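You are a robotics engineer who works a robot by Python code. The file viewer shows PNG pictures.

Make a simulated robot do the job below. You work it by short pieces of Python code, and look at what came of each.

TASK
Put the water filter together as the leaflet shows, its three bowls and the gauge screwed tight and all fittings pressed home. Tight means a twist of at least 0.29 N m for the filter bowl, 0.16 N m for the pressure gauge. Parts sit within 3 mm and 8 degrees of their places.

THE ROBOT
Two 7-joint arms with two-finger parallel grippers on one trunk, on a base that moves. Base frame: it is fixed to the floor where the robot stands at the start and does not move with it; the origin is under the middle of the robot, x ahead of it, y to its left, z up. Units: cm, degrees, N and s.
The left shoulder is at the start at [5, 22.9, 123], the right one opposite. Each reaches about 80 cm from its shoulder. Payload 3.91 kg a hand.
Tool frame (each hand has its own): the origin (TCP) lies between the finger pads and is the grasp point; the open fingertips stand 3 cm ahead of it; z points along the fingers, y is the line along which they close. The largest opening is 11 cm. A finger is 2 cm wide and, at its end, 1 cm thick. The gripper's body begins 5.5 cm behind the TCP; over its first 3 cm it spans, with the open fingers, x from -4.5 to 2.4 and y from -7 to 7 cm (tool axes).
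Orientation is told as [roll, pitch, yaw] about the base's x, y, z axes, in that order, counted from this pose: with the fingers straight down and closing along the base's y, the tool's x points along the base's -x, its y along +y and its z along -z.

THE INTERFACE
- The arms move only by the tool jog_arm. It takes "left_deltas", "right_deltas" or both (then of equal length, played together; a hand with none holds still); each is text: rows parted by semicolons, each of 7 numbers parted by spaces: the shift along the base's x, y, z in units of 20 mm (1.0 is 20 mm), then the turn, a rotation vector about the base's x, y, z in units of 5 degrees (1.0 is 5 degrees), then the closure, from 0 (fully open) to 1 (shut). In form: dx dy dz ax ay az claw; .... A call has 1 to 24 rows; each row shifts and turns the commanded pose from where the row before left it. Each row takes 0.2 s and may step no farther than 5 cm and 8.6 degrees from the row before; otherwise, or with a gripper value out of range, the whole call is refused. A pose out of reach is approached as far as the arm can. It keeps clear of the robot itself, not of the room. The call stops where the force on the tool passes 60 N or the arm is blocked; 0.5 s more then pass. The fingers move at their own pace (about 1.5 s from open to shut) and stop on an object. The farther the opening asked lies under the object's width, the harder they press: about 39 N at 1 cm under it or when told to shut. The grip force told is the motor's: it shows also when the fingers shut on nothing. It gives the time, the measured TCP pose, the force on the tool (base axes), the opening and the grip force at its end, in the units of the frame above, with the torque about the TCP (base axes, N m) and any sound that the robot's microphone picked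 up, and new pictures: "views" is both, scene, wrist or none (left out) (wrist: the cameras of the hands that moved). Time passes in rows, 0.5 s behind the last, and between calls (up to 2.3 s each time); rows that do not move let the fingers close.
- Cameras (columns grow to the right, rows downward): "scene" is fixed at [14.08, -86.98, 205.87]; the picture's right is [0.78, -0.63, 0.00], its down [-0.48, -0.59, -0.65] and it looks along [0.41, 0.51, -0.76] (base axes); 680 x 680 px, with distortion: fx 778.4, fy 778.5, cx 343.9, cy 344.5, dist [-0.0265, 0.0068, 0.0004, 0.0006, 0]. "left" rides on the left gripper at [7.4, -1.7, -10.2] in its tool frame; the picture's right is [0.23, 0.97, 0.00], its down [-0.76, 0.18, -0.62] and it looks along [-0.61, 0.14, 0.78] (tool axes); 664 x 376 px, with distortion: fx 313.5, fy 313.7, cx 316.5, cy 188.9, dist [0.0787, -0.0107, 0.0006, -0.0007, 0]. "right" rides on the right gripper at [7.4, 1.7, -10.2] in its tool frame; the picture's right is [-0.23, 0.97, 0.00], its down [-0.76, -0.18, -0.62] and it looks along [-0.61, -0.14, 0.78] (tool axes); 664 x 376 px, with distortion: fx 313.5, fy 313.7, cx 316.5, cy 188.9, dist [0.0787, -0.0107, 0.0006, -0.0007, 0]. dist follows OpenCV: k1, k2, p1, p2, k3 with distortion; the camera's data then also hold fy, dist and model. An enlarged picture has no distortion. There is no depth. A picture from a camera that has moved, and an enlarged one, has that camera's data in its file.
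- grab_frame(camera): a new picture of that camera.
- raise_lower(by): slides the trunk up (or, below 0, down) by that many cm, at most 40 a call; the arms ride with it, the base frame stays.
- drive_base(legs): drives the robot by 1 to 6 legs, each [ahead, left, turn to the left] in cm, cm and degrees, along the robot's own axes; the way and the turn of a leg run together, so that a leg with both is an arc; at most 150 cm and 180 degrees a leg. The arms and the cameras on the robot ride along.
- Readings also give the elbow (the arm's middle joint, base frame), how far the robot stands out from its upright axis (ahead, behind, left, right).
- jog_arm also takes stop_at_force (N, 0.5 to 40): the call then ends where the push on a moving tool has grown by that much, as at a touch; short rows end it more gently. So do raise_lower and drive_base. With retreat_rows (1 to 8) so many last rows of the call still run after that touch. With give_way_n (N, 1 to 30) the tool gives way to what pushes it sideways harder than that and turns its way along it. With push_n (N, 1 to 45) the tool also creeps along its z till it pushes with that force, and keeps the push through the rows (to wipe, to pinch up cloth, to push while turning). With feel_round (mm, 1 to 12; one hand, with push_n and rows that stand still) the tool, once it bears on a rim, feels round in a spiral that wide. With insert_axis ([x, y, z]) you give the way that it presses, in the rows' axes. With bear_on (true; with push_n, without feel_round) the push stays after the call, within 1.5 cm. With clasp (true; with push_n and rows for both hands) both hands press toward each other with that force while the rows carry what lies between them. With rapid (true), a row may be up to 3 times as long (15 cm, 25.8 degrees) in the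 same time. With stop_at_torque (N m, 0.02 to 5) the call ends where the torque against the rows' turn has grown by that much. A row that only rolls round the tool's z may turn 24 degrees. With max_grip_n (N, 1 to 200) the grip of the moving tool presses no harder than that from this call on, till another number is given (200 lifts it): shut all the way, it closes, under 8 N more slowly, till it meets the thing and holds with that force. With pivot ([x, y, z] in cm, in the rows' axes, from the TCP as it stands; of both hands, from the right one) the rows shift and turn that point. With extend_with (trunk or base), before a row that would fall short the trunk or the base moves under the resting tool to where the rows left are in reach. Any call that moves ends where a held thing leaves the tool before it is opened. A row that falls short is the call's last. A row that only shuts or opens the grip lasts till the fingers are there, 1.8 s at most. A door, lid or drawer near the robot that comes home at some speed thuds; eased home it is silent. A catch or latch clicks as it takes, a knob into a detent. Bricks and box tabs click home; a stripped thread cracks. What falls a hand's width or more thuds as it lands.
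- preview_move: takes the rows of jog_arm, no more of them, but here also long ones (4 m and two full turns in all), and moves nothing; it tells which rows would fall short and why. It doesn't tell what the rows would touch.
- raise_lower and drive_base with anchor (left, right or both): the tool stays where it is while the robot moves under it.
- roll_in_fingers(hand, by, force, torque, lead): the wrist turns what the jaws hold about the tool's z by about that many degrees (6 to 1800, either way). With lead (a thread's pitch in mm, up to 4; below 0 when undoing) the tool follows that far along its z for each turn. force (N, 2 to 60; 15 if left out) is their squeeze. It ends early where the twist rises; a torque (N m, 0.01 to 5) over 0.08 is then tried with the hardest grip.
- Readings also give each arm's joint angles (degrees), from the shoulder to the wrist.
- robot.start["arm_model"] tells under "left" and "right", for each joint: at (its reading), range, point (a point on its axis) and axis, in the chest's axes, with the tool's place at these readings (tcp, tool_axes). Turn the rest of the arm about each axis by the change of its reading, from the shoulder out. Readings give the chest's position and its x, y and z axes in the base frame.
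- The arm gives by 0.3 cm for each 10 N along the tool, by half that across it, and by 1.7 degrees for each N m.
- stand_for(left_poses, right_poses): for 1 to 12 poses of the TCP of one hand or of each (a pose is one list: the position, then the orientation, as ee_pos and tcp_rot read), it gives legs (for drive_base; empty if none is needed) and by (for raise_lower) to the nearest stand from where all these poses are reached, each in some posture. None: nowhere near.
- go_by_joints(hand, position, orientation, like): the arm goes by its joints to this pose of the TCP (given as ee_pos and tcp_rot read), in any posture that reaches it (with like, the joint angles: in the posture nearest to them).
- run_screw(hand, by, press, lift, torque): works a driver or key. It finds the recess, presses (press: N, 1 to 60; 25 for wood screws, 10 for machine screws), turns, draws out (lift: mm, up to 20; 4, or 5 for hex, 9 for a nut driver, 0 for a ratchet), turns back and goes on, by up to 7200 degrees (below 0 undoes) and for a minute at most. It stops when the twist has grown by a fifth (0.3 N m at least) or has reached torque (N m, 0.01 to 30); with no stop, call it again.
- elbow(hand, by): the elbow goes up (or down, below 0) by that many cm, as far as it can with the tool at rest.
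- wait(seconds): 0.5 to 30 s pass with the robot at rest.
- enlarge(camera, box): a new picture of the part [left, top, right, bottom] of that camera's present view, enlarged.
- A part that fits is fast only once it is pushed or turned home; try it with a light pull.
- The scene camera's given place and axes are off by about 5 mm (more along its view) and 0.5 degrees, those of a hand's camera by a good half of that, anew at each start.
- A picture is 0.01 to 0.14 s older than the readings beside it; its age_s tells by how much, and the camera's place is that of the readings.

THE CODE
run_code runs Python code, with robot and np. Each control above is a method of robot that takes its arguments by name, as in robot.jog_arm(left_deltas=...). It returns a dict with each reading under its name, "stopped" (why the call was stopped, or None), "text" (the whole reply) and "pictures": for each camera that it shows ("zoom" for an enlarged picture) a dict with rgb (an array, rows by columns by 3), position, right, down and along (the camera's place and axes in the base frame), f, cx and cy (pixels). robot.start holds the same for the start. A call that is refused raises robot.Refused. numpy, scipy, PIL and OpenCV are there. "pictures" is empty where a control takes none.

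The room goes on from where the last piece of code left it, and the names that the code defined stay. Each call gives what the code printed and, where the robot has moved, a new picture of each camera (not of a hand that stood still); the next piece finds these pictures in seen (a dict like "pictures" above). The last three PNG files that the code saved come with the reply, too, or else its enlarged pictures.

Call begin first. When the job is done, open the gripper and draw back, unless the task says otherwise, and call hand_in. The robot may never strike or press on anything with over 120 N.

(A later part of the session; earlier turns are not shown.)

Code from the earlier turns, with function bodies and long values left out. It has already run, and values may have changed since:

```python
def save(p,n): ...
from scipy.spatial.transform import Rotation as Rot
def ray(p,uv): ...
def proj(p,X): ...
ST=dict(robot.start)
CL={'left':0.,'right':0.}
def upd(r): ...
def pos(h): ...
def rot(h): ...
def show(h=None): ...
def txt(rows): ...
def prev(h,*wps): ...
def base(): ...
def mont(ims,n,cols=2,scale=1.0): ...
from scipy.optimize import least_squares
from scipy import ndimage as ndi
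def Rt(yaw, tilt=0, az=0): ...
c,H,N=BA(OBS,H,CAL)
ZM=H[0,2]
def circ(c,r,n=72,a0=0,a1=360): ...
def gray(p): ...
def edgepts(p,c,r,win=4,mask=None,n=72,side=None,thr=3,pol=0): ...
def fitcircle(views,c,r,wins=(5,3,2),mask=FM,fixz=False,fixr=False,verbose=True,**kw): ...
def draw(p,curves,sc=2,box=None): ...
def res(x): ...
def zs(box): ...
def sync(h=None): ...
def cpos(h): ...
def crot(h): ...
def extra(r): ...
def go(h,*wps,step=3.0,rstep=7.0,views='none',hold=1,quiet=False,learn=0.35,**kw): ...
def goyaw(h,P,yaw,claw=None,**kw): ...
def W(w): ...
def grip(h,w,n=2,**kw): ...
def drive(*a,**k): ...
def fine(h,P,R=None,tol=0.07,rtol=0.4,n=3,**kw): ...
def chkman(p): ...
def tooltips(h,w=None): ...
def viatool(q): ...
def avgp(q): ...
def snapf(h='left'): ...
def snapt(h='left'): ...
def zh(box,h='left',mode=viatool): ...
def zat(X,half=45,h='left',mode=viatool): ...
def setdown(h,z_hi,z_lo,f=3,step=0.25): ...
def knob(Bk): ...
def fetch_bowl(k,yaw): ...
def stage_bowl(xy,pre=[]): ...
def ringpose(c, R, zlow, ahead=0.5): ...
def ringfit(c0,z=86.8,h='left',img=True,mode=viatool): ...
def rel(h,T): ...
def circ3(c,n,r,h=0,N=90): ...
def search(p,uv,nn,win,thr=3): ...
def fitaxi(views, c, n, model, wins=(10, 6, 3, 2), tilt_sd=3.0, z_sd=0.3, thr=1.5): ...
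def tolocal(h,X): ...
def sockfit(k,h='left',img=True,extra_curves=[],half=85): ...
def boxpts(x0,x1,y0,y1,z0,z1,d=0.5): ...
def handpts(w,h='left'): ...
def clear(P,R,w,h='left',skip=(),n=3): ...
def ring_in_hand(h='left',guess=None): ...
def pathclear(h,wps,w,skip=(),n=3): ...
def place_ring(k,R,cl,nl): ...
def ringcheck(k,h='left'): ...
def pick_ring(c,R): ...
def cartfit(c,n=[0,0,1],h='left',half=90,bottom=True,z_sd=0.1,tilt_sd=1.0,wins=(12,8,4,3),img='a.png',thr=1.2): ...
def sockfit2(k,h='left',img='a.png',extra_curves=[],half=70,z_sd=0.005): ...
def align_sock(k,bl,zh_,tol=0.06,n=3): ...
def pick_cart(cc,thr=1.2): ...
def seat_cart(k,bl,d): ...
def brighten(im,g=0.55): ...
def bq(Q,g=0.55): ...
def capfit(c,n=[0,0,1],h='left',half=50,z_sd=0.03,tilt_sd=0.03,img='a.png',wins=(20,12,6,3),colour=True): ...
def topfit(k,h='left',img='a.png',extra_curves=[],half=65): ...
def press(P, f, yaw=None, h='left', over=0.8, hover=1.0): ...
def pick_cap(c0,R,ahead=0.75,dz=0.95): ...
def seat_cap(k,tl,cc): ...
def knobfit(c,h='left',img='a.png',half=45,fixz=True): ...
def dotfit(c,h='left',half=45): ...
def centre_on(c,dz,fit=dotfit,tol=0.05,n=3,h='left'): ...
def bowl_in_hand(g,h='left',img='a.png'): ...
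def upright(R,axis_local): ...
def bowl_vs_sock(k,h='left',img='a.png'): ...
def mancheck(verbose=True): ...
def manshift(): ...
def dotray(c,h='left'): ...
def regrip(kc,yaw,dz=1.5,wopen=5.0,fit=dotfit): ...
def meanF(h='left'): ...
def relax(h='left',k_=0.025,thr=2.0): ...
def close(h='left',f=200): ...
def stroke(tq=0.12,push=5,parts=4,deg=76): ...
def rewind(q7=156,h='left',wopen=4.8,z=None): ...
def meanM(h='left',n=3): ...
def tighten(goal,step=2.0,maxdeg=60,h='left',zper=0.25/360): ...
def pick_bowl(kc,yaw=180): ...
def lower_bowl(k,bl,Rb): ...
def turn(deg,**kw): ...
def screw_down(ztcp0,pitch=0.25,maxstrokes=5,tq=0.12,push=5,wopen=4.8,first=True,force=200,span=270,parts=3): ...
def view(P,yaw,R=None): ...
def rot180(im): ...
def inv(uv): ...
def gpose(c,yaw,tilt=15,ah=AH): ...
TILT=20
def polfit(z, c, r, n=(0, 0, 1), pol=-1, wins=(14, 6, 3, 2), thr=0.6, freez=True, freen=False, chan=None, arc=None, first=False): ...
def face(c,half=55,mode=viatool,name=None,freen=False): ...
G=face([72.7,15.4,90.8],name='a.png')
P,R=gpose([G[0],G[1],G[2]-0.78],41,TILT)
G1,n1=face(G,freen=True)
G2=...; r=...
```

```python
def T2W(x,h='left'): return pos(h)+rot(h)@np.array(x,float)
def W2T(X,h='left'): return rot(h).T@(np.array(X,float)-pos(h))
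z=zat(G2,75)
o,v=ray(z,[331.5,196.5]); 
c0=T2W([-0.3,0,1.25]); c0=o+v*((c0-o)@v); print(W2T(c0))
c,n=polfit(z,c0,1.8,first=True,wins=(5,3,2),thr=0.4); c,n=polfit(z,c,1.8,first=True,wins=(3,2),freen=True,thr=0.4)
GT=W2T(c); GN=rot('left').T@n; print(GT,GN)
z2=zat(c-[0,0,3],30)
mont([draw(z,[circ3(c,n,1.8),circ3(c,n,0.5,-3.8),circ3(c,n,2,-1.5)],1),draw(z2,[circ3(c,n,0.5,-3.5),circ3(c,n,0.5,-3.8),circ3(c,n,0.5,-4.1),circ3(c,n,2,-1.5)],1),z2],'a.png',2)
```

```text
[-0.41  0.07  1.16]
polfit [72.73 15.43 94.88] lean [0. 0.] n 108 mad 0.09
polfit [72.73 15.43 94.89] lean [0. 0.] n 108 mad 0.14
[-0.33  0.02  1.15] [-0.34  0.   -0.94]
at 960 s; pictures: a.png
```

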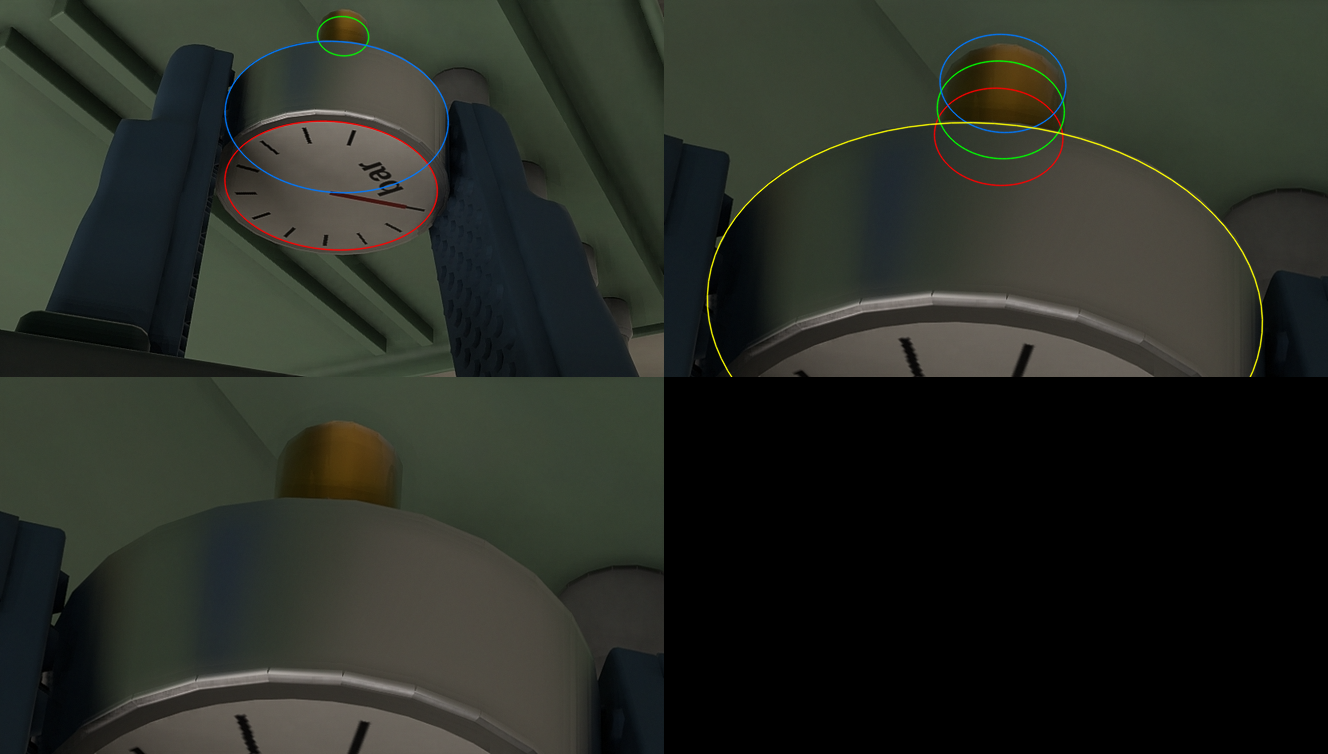

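```python
GT=np.array([-0.33,0.02,1.15]); GN=rot('left').T@np.array([0,0,1.]); print(GN)
def gp(face_c,yaw):
    R=Rt(yaw,TILT,yaw); return np.array(face_c)-R@GT,R
r=go('left',(cpos('left')+[0,0,16],),step=2.5); show('left')
Y0=-3.7
wps=[([62,-10,112],crot('left')),gp([H[3][0],H[3][1],112],Y0+40),gp([H[3][0],H[3][1],93],Y0+40),gp([H[3][0],H[3][1],93],Y0),gp([H[3][0],H[3][1],92.4],Y0-40)]
print(prev('left',*wps))
print(base())
```

```text
[-0.34  0.   -0.94]
left p [ 72.13  15.1  111.91] r [  0.  -19.9  41. ] F [-0.2  0.5 -0.7] M [-0.03  0.02 -0.04] w 3.85 g 38.2 q [  91.  110.  -85.  128. -106.   99.  -78.] el [ 52.  37. 127.]
every row is in reach
(array([ 17.17,  -2.88, 127.17]), np.float64(-45.67661059256858))
at 962 s; pictures: scene, left
```

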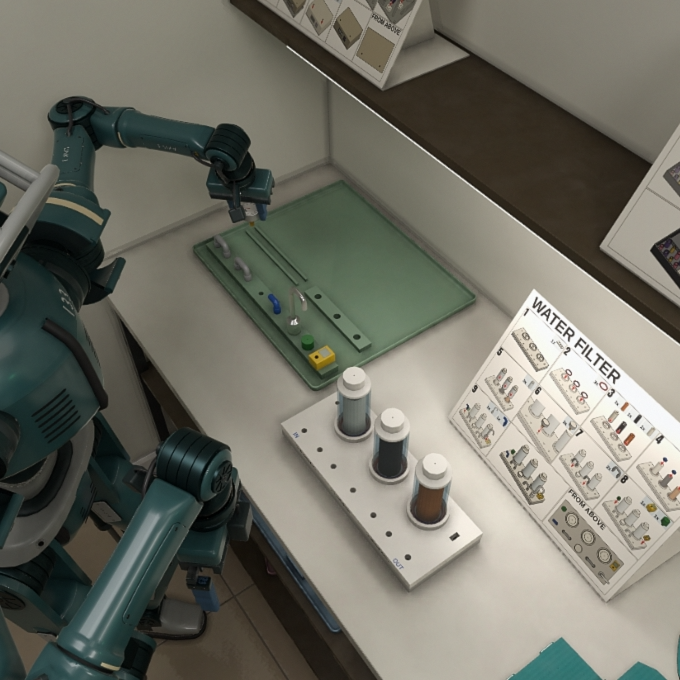

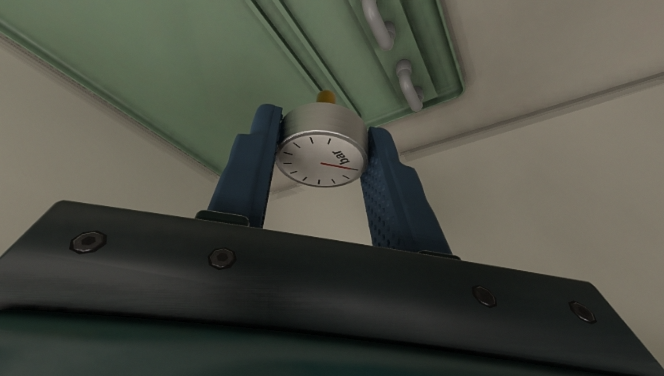

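```python
hx,hy=H[3][0],H[3][1]
wps=[([60,-8,112],crot('left')),gp([hx-2,hy+12,112],Y0+30),gp([hx-1,hy,111],Y0+20)]
print(pathclear('left',wps+[gp([hx,hy,97],Y0+20)],4.0))
r=go('left',*wps,step=2.5); show('left')
r=go('left',gp([hx,hy,97],Y0+20),step=1.5,stop_at_force=5); go('left',(None,),hold=2); show('left')
z=zat([hx,hy,ZM+1],45); mont([draw(z,[circ([hx,hy,ZM],0.55),circ(T2W(GT)-[0,0,4],0.5)],1)],'a.png',1,2)
```

```text
[(2.8, 'body', 'c1', (56, -34, 98)), (3.0, 'body', 'c2', (56, -34, 98)), (6.9, 'finger', 'tap', (67, 6, 112))]
left p [ 55.51 -34.43 111.93] r [  0.4 -20.2  16.5] F [-0.2  0.1 -0.8] M [-0.01 -0.01 -0.02] w 3.85 g 38.7 q [ 101.   12. -100.   86.  -93.   97.  -46.] el [ 62.  -9. 133.]
left p [ 56.4  -34.54  98.05] r [  0.4 -20.3  16.5] F [ 0.4 -0.6  0. ] M [ 0.02 -0.03 -0.03] w 3.85 g 38.5 q [  88.   10. -108.   80. -104.   85.  -44.] el [ 61. -10. 126.]
at 974 s; pictures: scene, left, a.png
```

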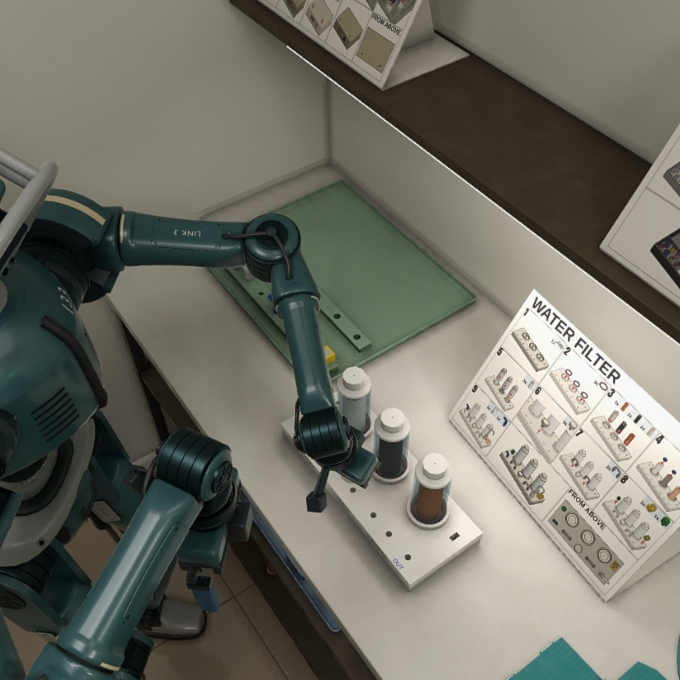

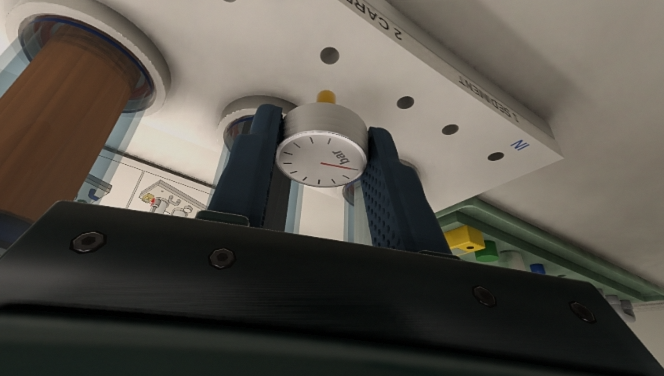

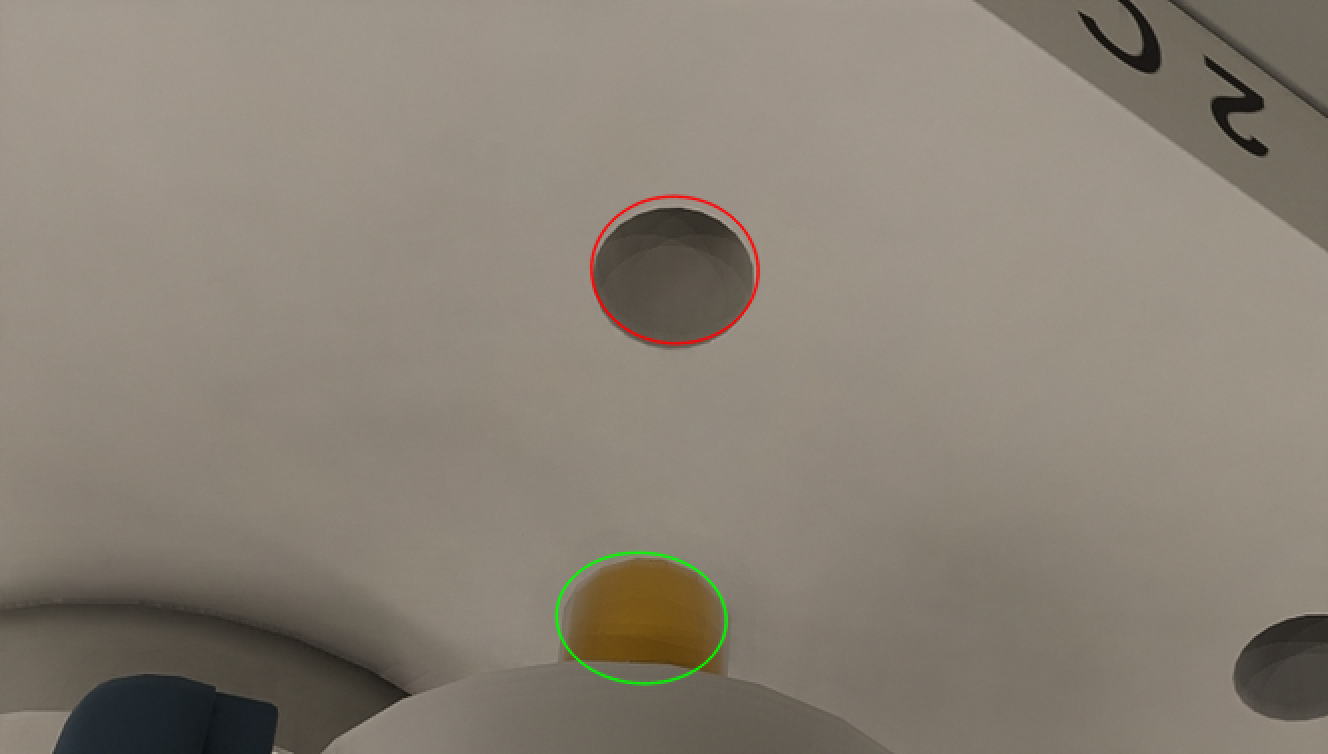

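```python
import io, contextlib
def quiet(f,*a,**k):
    with contextlib.redirect_stdout(io.StringIO()): return f(*a,**k)
HP=[np.array([h_[0],h_[1],ZM]) for h_ in H]
def holeray(i,r=0.53,t=np.zeros(3),half=22):
    z=zat(HP[i]+t,half); c,_=quiet(polfit,z,HP[i]+t,r,pol=1,wins=(22,10,4,2),freez=False,thr=1.0)
    o=np.array(z['position']); v=c-o; return o,v/np.linalg.norm(v),c,z
def holes(ids,name=None,zsd=0.15,**k):
    A=np.zeros((3,3));b=np.zeros(3);L=[];ims=[]
    for i in ids:
        o,v,c,z=holeray(i,**k); M=np.eye(3)-np.outer(v,v); A+=M/0.02**2; b+=M@(o-HP[i])/0.02**2; L.append((i,o,M)); ims.append(draw(z,[circ(c,k.get('r',0.53))],0.5))
    A[2,2]+=1/zsd**2
    t=np.linalg.solve(A,b); print('manifold offset',np.round(t,3),'res',[round(float(np.linalg.norm(M@(HP[i]+t-o))),3) for i,o,M in L])
    if name: mont(ims,name,3)
    return t
t=holes([0,1,2,3],'a.png')
r=go('left',gp([hx,hy,95],Y0+40),step=1.0,rstep=5,stop_at_force=5); go('left',(None,),hold=2); show('left'); print(T2W(GT), clear(pos('left'),rot('left'),4))
save(snapt(),'b.png')
```

```text
manifold offset [0.02 0.01 0.03] res [0.01, 0.003, 0.001, 0.012]
left p [ 56.78 -34.66  95.98] r [ -0.1 -19.9  36.2] F [-0.5  0.2 -0.7] M [0.01 0.01 0.01] w 3.85 g 39.1 q [  84.    7. -107.   72. -101.   88.  -31.] el [ 60. -11. 124.]
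[ 57.34 -34.23  95.01] [(1.3, 'body', 'c1'), (2.0, 'finger', 'c1'), (2.5, 'housing', 'c1')]
at 976 s; pictures: scene, left, a.png, b.png
```

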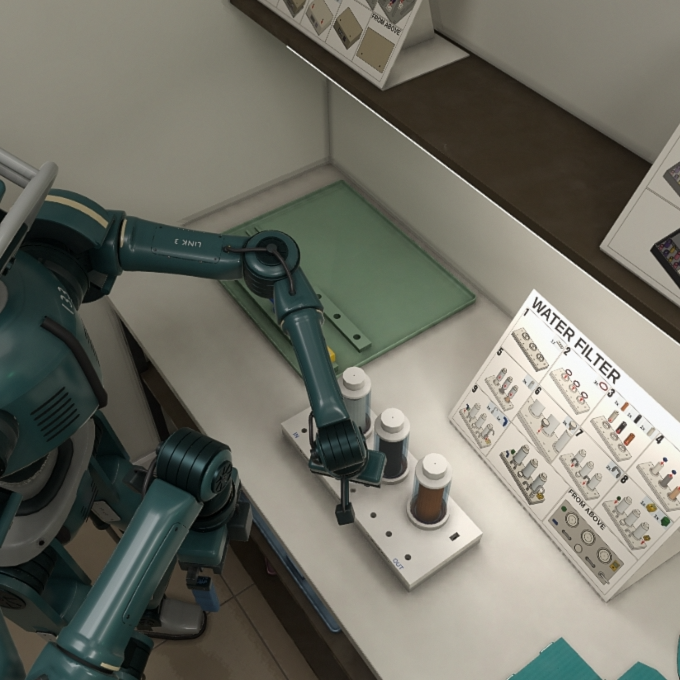

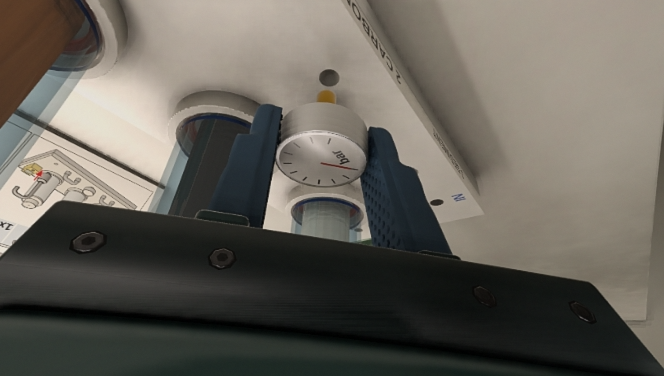

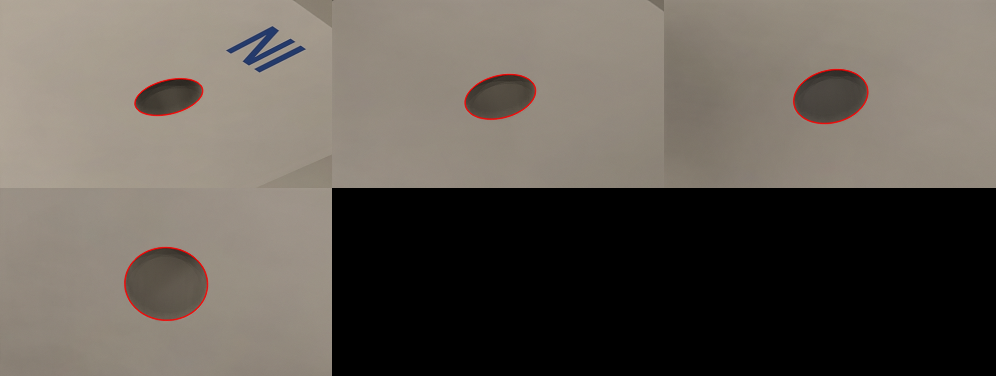

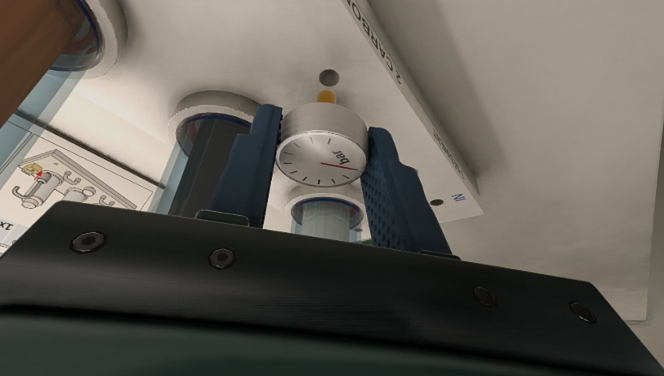

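```python
def tipT(): return T2W(GT-4.0*GN)
t=holes([0,3]); d=HP[3]+t-tipT(); print('need',d)
go('left',(cpos('left')+[d[0],d[1],-0.3],),learn=0,hold=2)
t=holes([0,3]); d=HP[3]+t-tipT(); print('need',d)
if np.hypot(*d[:2])>0.05:
    go('left',(cpos('left')+[d[0],d[1],0],),learn=0,hold=2); t=holes([0,3]); d=HP[3]+t-tipT(); print('need',d)
r=go('left',(cpos('left')+[0,0,d[2]+0.25],),step=0.3,learn=0,stop_at_force=3); 
z1=zat(HP[3]+[0,0,0.3],25); print(tipT()-HP[3])
r=go('left',(cpos('left')+[0,0,-1.5],),step=0.1,learn=0,stop_at_force=3,hold=0); show('left'); print('tip rel',tipT()-HP[3])
z2=zat(HP[3]+[0,0,0.3],25); mont([z1,z2],'a.png',2)
```

```text
manifold offset [ 0.08 -0.01 -0.05] res [0.005, 0.005]
need [-0.09  0.02 -1.4 ]
manifold offset [-0.1   0.06 -0.01] res [0.004, 0.003]
need [-0.02 -0.05 -1.09]
manifold offset [-0.08  0.04 -0.1 ] res [0.006, 0.005]
need [ 0.06  0.09 -1.07]
[-0.   -0.01  0.14]
  >> stopped in row 5 (left hand): the force on the tool changed by as much as was asked; the commanded pose now lies on the row's line, as far along as the tool got
left p [ 56.38 -34.68  94.58] r [ -0.1 -19.9  36.2] F [-0.1  0.5  0.6] M [0.01 0.01 0.03] w 3.85 g 39.0 q [  82.    6. -108.   70. -102.   87.  -31.] el [ 59. -11. 123.]
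tip rel [-0.22 -0.04 -0.05]
at 980 s; pictures: scene, left, a.png
```

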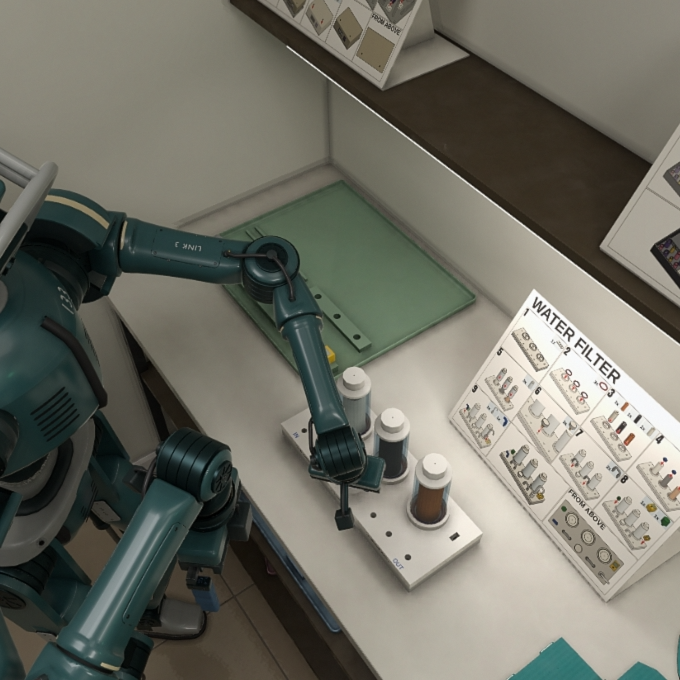

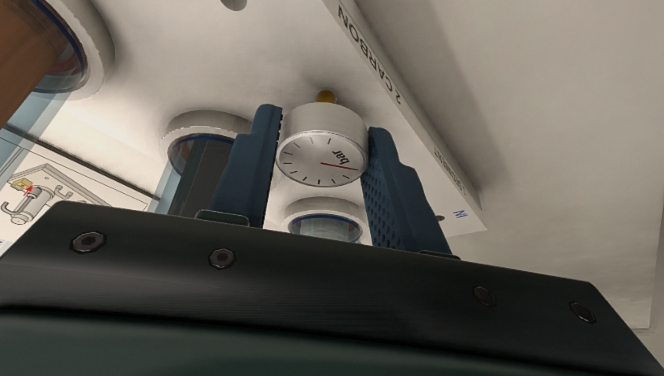

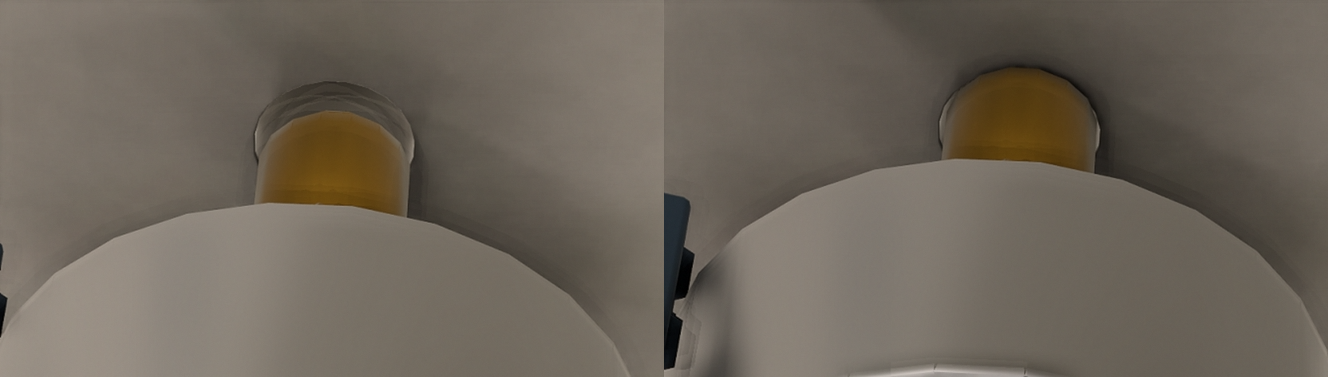

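```python
z0=tipT()
r=upd(robot.jog_arm(left_deltas=txt([[0,0,0,0,0,0,CL['left']]]*3),push_n=8,feel_round=2,insert_axis=[0,0,-1])); sync('left')
print(extra(r)); show('left'); print('tip rel',tipT()-HP[3])
z3=zat(HP[3]+[0,0,0.3],25); mont([z2,z3],'a.png',2)
```

```text
the left tool went since the first touch: [0.08, 0.08, -0.77] | stopped in row 3 (left hand): it sank and bears again, or is held from two sides; the commanded pose is now the measured one
left p [ 56.65 -34.67  93.73] r [ -0.1 -19.9  36.2] F [-1.1  0.  -0.6] M [ 0.   -0.02  0.  ] w 3.85 g 38.8 q [  82.    6. -108.   69. -102.   86.  -31.] el [ 59. -11. 122.]
tip rel [ 0.05 -0.03 -0.9 ]
at 983 s; pictures: scene, left, a.png
```

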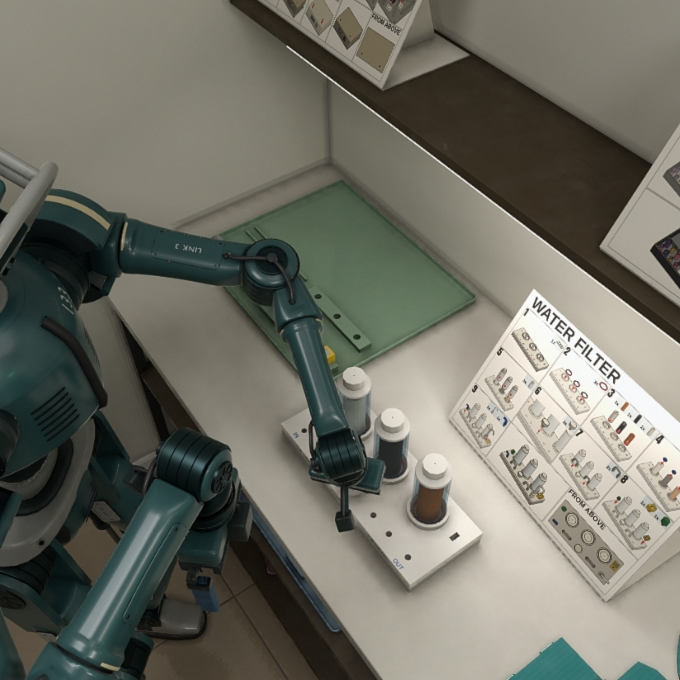

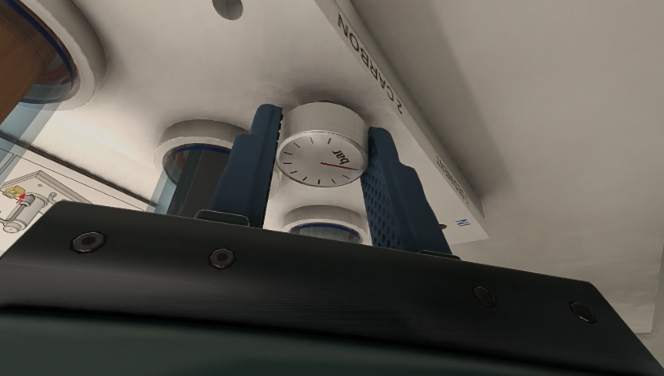

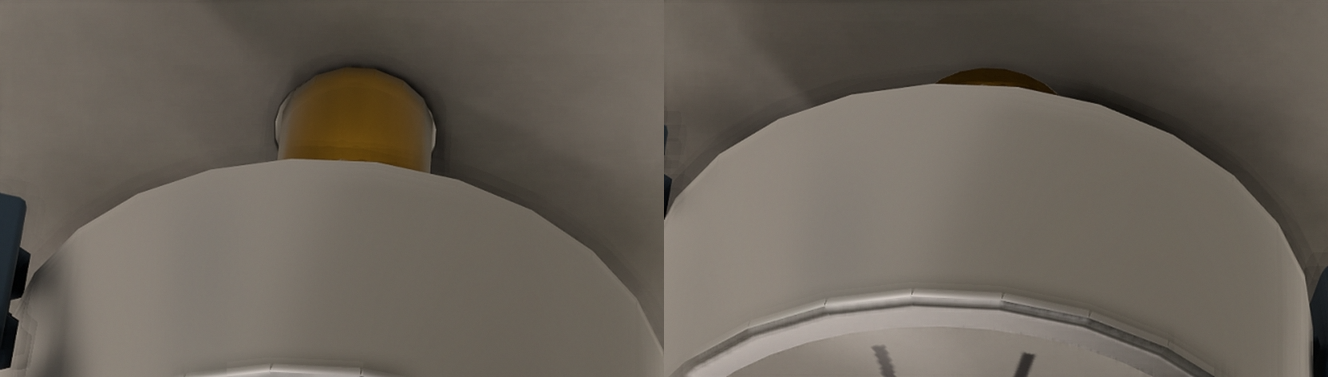

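```python
def hyaw(h='left'):
    y=rot(h)[:,1]; return float(np.degrees(np.arctan2(-y[0],y[1])))
GA={'a':0.0}
def gturn(deg,push=4,tq=0.08,per=5.0):
    n=int(np.ceil(abs(deg)/per)); y0=hyaw(); piv=rot('left')@(GT-0.8*GN)
    kw=dict(pivot=[float(x) for x in piv])
    if push: kw.update(push_n=push,insert_axis=[0,0,-1])
    if tq: kw.update(stop_at_torque=tq)
    r=upd(robot.jog_arm(left_deltas=txt([[0,0,0,0,0,-deg/n/5,CL['left']]]*n+[[0]*6+[CL['left']]]*2),**kw)); sync('left'); GA['a']+=y0-hyaw()
    F=np.array(ST.get('left_mean force',ST['left_ft_force'])); M=np.array(ST['left_moment']); Mz=M[2]-np.cross(rot('left')@GT/100,F)[2]
    print('a %.0f yaw %.1f face'%(GA['a'],hyaw()),np.round(T2W(GT)-HP[3],2),'F',F,'Mz %.3f'%Mz,'w',ST['left_width'],extra(r)); return r
try:
    r=gturn(20)
except robot.Refused as e: print('refused',e)
```

```text
a 20 yaw 16.2 face [0.05 0.03 3.18] F [ 0.99 -0.46  3.32] Mz 0.035 w 3.85
at 984 s; pictures: scene, left
```

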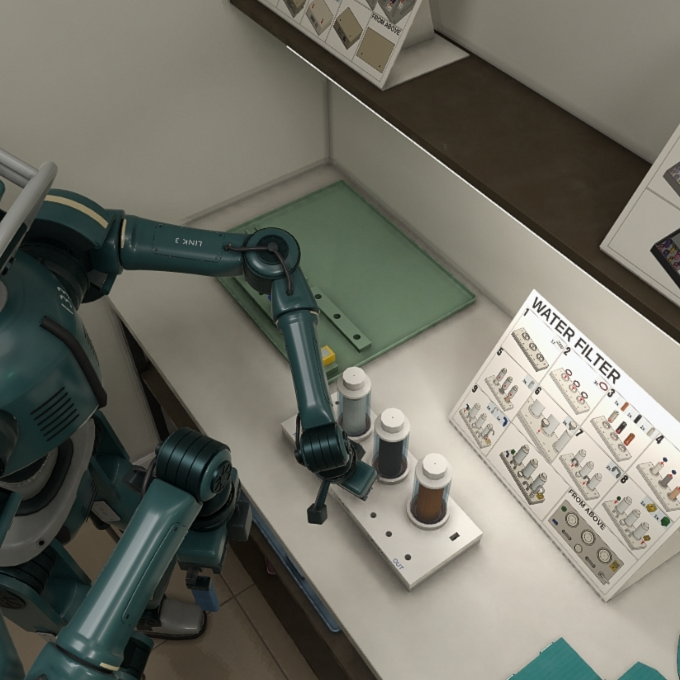

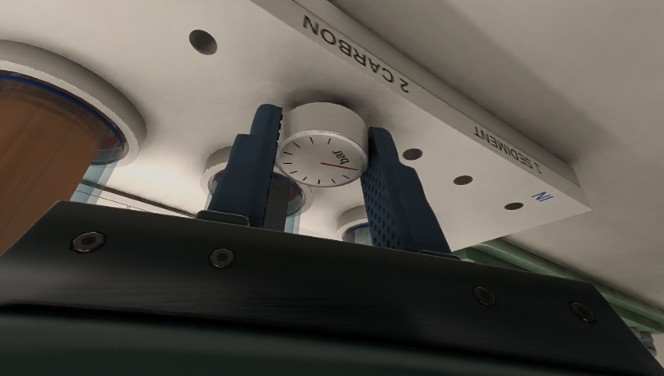

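```python
for i in range(3):
    r=gturn(20)
    if r['stopped']: break
show('left'); print(clear(pos('left'),rot('left'),4.6))
save(zs([300,400,440,540]),'a.png')
```

```text
a 40 yaw -3.7 face [-0.03  0.02  3.11] F [ 0.65 -0.05  3.34] Mz 0.010 w 3.85 
a 60 yaw -24.1 face [-0.12 -0.    3.18] F [ 0.25 -0.2   4.25] Mz 0.021 w 3.85 
a 80 yaw -43.6 face [0.05 0.02 3.29] F [-0.29 -0.7   3.82] Mz -0.005 w 3.85 
left p [ 56.69 -33.72  93.92] r [  0.  -20.  -43.6] F [ 0.7 -0.7  2.4] M [-0.03  0.03 -0.01] w 3.85 g 39.3 q [  88.   20. -118.   94. -117.   60.  -91.] el [ 64.  -6. 126.]
[(1.4, 'body', 'c1'), (2.1, 'finger', 'c1'), (2.4, 'housing', 'c1')]
at 989 s; pictures: scene, left, a.png
```

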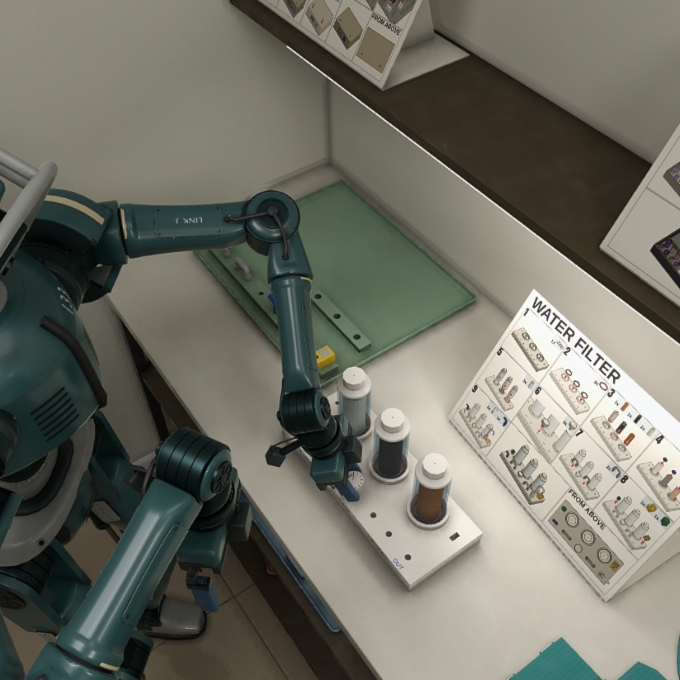

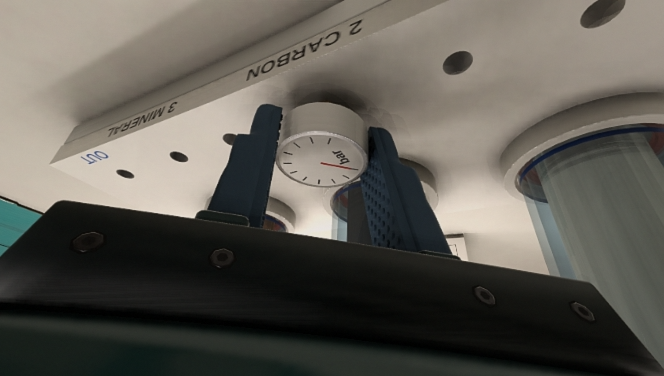

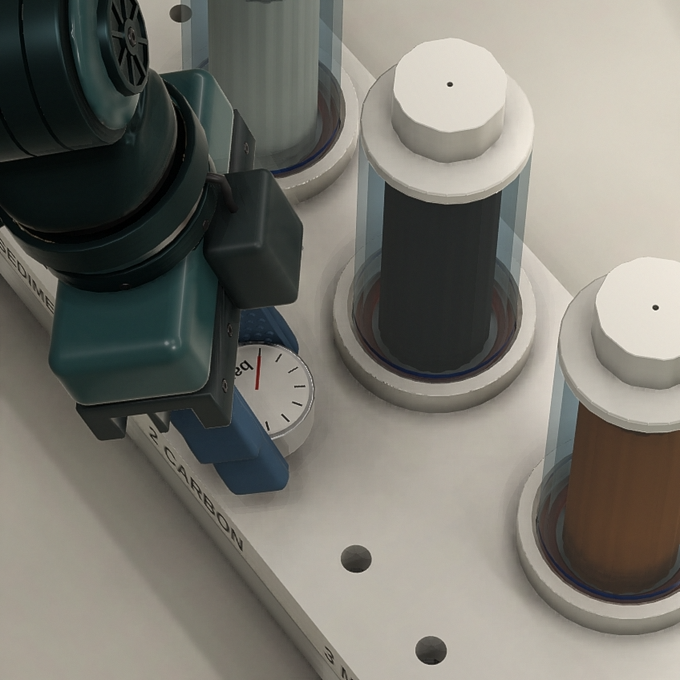

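```python
def gheight(ids):
    t=quiet(holes,ids); z=zat(T2W(GT),60); c,_=quiet(polfit,z,T2W(GT),1.8,first=True,wins=(6,3,2),thr=0.4)
    print('  face rel. hole',np.round(c-HP[3]-t,3),'in tool',np.round(W2T(c),2)); return c,t
def grewind(zf,to=Y0+40):
    grip('left',5.0,n=2); sync('left'); y=hyaw(); c=HP[3]+[0,0,zf]
    wps=[gp(c,a) for a in np.linspace(y,to,11)[1:]]
    r=go('left',*wps,rstep=8.5,hold=2,learn=0,stop_at_force=6); assert not r['stopped']
    e=c-T2W(GT); go('left',(cpos('left')+0.6*e,),learn=0,hold=1)
    close(); print('  regrip F',ST['left_mean force'],'w',ST['left_width'],'face',np.round(T2W(GT)-HP[3],2))
c,t=gheight([1,2,4,5])
grewind(3.15)
for i in range(4):
    r=gturn(20)
    if r['stopped']: break
c,t=gheight([2,5,6])
```

```text
face rel. hole [ 0.11 -0.07  3.15] in tool [-0.39  0.06  1.23]
  regrip F [-0.08, 0.05, -0.01] w 3.8 face [0.08 0.1  3.17]
a 100 yaw 16.3 face [-0.08  0.06  3.17] F [-0.47 -0.95  3.8 ] Mz 0.015 w 3.8 
a 120 yaw -3.8 face [-0.01  0.01  3.07] F [-0.26 -0.35  3.96] Mz 0.033 w 3.8 
a 140 yaw -23.8 face [0.01 0.1  3.09] F [-0.34 -0.45  3.82] Mz -0.006 w 3.8 
a 160 yaw -43.8 face [0.06 0.08 3.18] F [-0.24 -1.09  3.95] Mz 0.047 w 3.8 
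  face rel. hole [ 0.09 -0.06  3.14] in tool [-0.43  0.05  1.22]
at 1000 s; pictures: scene, 1063_zoom.png, 1064_zoom.png, 1065_zoom.png
```

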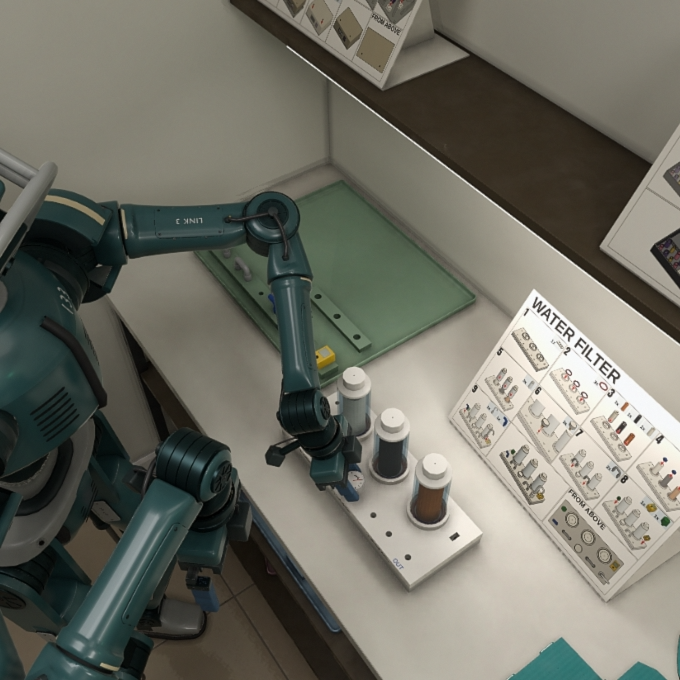

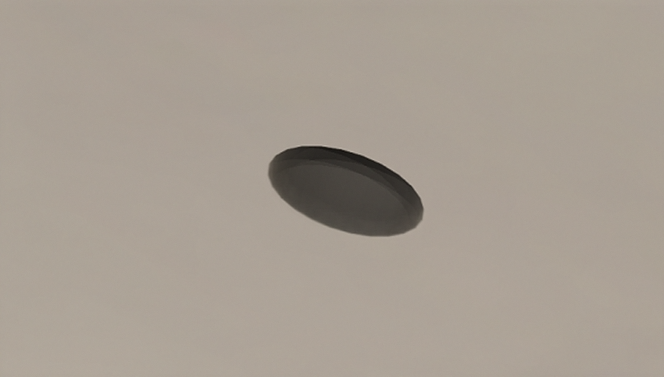

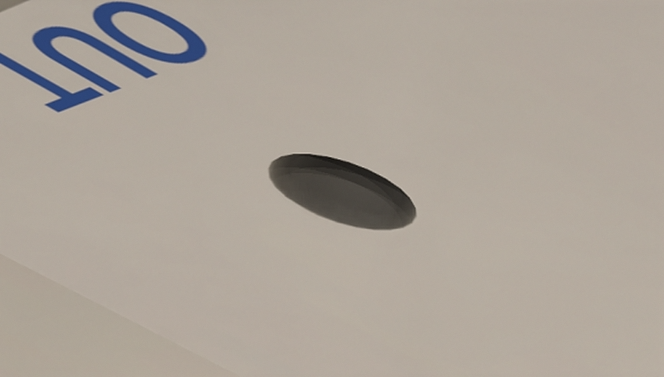

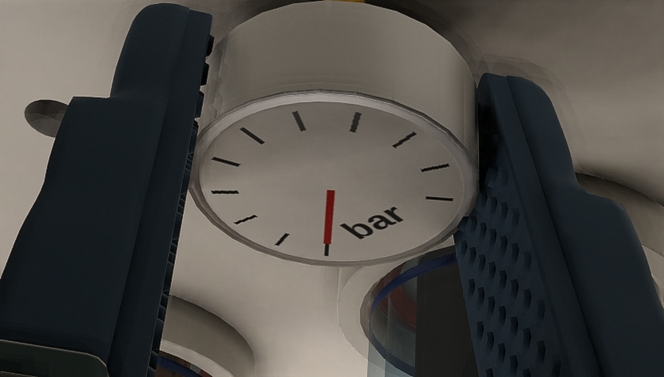

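```python
def gstrokes(n,zf,dz=0.03):
    for s in range(n):
        grewind(zf-dz*s)
        for i in range(4):
            r=gturn(20)
            if r['stopped'] or ST['left_moment'][2]>0.11: print('ended'); return r
        c,t=gheight([1,2,5,6])
r=gstrokes(3,3.1); save(snapt(),'a.png')
```

```text
regrip F [0.0, 0.3, -0.05] w 3.87 face [-0.03  0.02  2.96]
a 180 yaw 16.5 face [-0.01 -0.09  2.86] F [-0.51  0.03  4.32] Mz 0.019 w 3.87 
a 200 yaw -3.7 face [-0.03  0.07  3.01] F [-0.11  0.26  4.51] Mz 0.008 w 3.87 
a 220 yaw -23.8 face [-0.03 -0.04  2.88] F [ 0.4  -0.25  4.49] Mz 0.041 w 3.87 
a 240 yaw -44.0 face [-0.07 -0.05  2.94] F [0.09 0.06 4.21] Mz -0.001 w 3.87 
  face rel. hole [-0.12  0.04  3.15] in tool [-0.25 -0.01  0.96]
  regrip F [0.03, 0.22, -0.12] w 3.84 face [-0.03  0.01  2.95]
a 260 yaw 16.8 face [0.07 0.08 2.86] F [0.63 0.7  3.99] Mz 0.027 w 3.84 
a 280 yaw -3.2 face [0.05 0.05 2.98] F [0.23 0.03 4.11] Mz 0.020 w 3.84 
a 300 yaw -23.2 face [ 0.06 -0.04  2.96] F [-0.02  0.14  3.14] Mz 0.059 w 3.84 
a 320 yaw -43.2 face [ 0.   -0.06  2.85] F [ 1.4  -1.71  3.32] Mz 0.003 w 3.84 
  face rel. hole [-0.03 -0.01  3.04] in tool [-0.31  0.01  1.01]
  regrip F [-1.02, 1.49, -0.04] w 3.82 face [-0.06  0.03  3.12]
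a 339 yaw 16.2 face [-0.06 -0.03  3.2 ] F [-1.39  1.75  4.54] Mz 0.015 w 3.82 
a 359 yaw -3.6 face [0.03 0.02 3.14] F [-1.68  2.51  3.99] Mz 0.013 w 3.82 
a 379 yaw -23.9 face [ 0.05 -0.14  3.13] F [-1.93  2.19  3.98] Mz 0.001 w 3.82 
a 399 yaw -43.8 face [-0.05  0.01  3.08] F [-2.2   2.35  4.31] Mz 0.028 w 3.82 
  face rel. hole [ 0.12 -0.07  3.05] in tool [-0.35  0.06  1.25]
at 1035 s; pictures: scene, a.png
```

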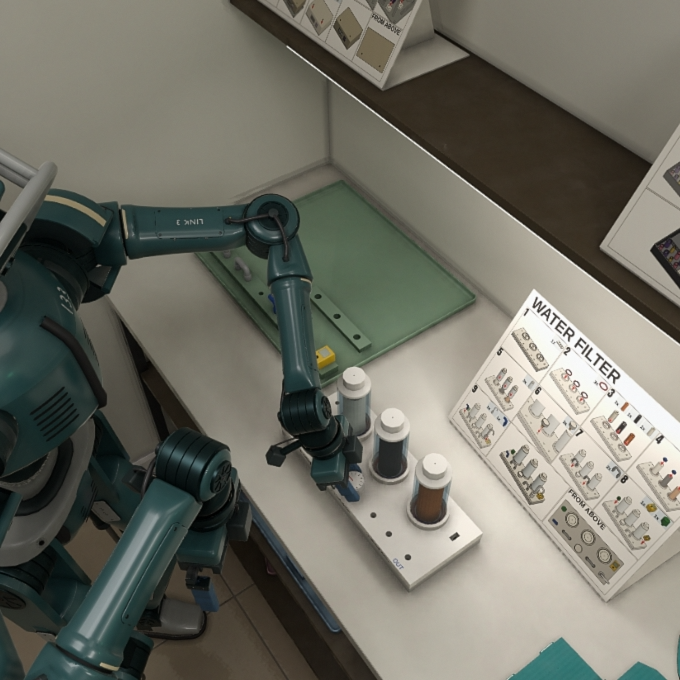

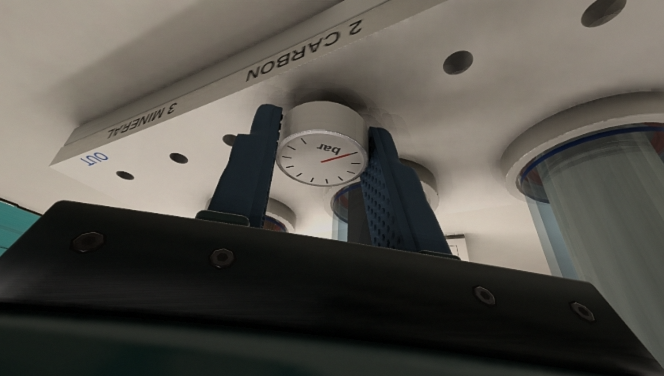

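```python
r=gstrokes(4,3.02); save(snapt(),'a.png')
```

```text
regrip F [-0.04, 0.1, -0.29] w 3.82 face [0.1  0.01 3.03]
a 419 yaw 16.1 face [-0.01  0.    3.04] F [0.18 2.69 4.71] Mz 0.042 w 3.82 
a 439 yaw -3.6 face [-0.   -0.01  2.95] F [1.49 1.3  3.88] Mz -0.030 w 3.82 
a 459 yaw -23.6 face [-0.02  0.01  2.99] F [1.57 1.18 3.94] Mz 0.048 w 3.82 
a 479 yaw -43.5 face [ 0.04 -0.11  2.92] F [0.25 0.07 4.65] Mz 0.078 w 3.82 
  face rel. hole [-0.01 -0.03  3.12] in tool [-0.32  0.02  1.03]
  regrip F [0.19, 0.23, 0.04] w 3.84 face [0.   0.13 2.91]
a 499 yaw 16.1 face [0.06 0.07 2.93] F [0.97 0.56 4.02] Mz 0.058 w 3.84 
a 519 yaw -3.7 face [0.09 0.   3.06] F [0.88 0.68 4.01] Mz 0.015 w 3.84 
a 539 yaw -23.8 face [0.09 0.02 2.77] F [ 1.74 -1.35  3.97] Mz 0.054 w 3.84 
a 559 yaw -43.8 face [ 0.15 -0.03  2.93] F [ 1.98 -0.31  2.96] Mz -0.008 w 3.84 
  face rel. hole [ 0.01 -0.01  3.08] in tool [-0.31  0.02  1.02]
  regrip F [1.12, -1.64, -0.18] w 3.84 face [-0.13 -0.13  2.89]
a 579 yaw 16.2 face [-0.08 -0.09  2.87] F [ 1.57 -0.94  3.51] Mz 0.030 w 3.84 
a 598 yaw -3.5 face [0.01 0.01 2.85] F [ 1.2  -0.26  3.15] Mz 0.022 w 3.84 
a 618 yaw -23.5 face [-0.11  0.    2.88] F [ 0.78 -0.37  3.47] Mz 0.020 w 3.84 
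a 638 yaw -43.6 face [0.07 0.19 2.89] F [ 1.34 -1.76  3.59] Mz 0.033 w 3.84 
  face rel. hole [-0.2   0.14  3.15] in tool [-0.19 -0.02  0.87]
  relaxed [-1.38  1.47  0.16] -> [-0.23, 0.53, 0.16]
  regrip F [-0.23, 0.53, 0.16] w 3.8 face [-0.06  0.04  2.83]
a 658 yaw 16.1 face [-0.11  0.01  2.88] F [-0.23  0.16  4.42] Mz 0.018 w 3.8 
a 678 yaw -3.7 face [-0.09 -0.04  2.86] F [1.08 2.16 3.76] Mz 0.035 w 3.8 
a 698 yaw -23.3 face [ 0.01 -0.06  2.95] F [1.19 1.85 3.69] Mz 0.005 w 3.8 
a 718 yaw -43.8 face [0.02 0.06 2.93] F [1.75 1.81 3.9 ] Mz 0.042 w 3.8 
  face rel. hole [-0.07  0.02  2.98] in tool [-0.31  0.01  1.08]
at 1082 s; pictures: scene, a.png
```

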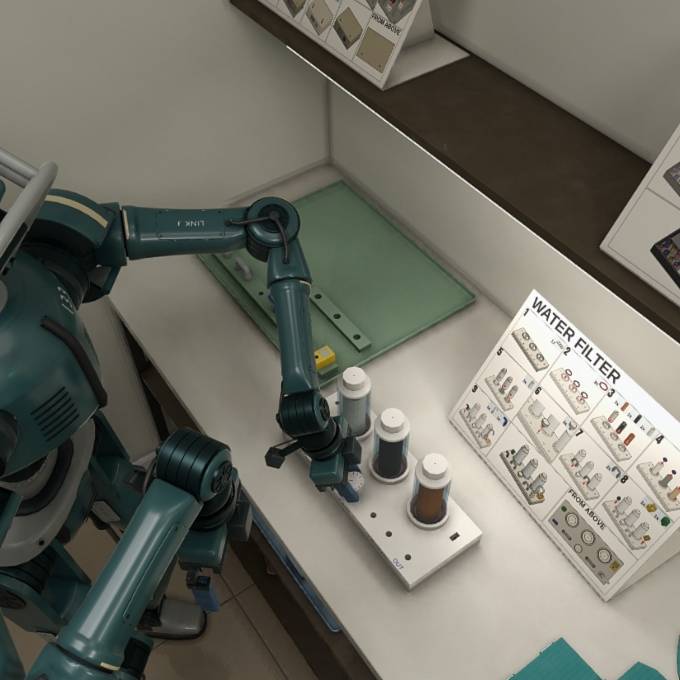

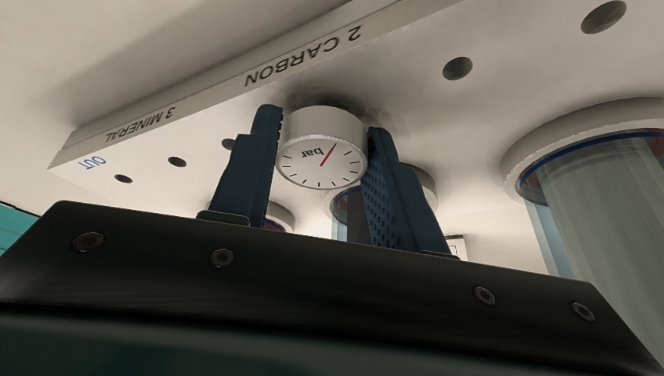

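```python
p0=pos('left').copy()
r=go('left',(cpos('left')+[0,0,0.4],),step=0.08,stop_at_force=7,learn=0,hold=2); show('left'); print(pos('left')-p0)
r=go('left',(cpos('left')+[0,0,-0.15],),step=0.08,stop_at_force=7,learn=0,hold=2); show('left'); print(pos('left')-p0)
save(zs([335,460,385,510]),'a.png')
```

```text
>> stopped in row 7 (left hand): the force on the tool changed by as much as was asked; the commanded pose now lies on the row's line, as far along as the tool got
left p [ 56.66 -33.68  93.56] r [  0.4 -20.  -43.9] F [0.2 1.9 0.2] M [ 0.05 -0.03  0.01] w 3.8 g 38.8 q [  84.   21. -113.   94. -120.   63.  -93.] el [ 64.  -5. 124.]
[0. 0. 0.]
left p [ 56.66 -33.68  93.56] r [  0.4 -20.  -43.9] F [-0.4  0.3  2.6] M [-0.03 -0.01 -0.03] w 3.8 g 38.5 q [  84.   21. -113.   94. -120.   63.  -93.] el [ 64.  -5. 124.]
[0. 0. 0.]
at 1085 s; pictures: scene, a.png
```

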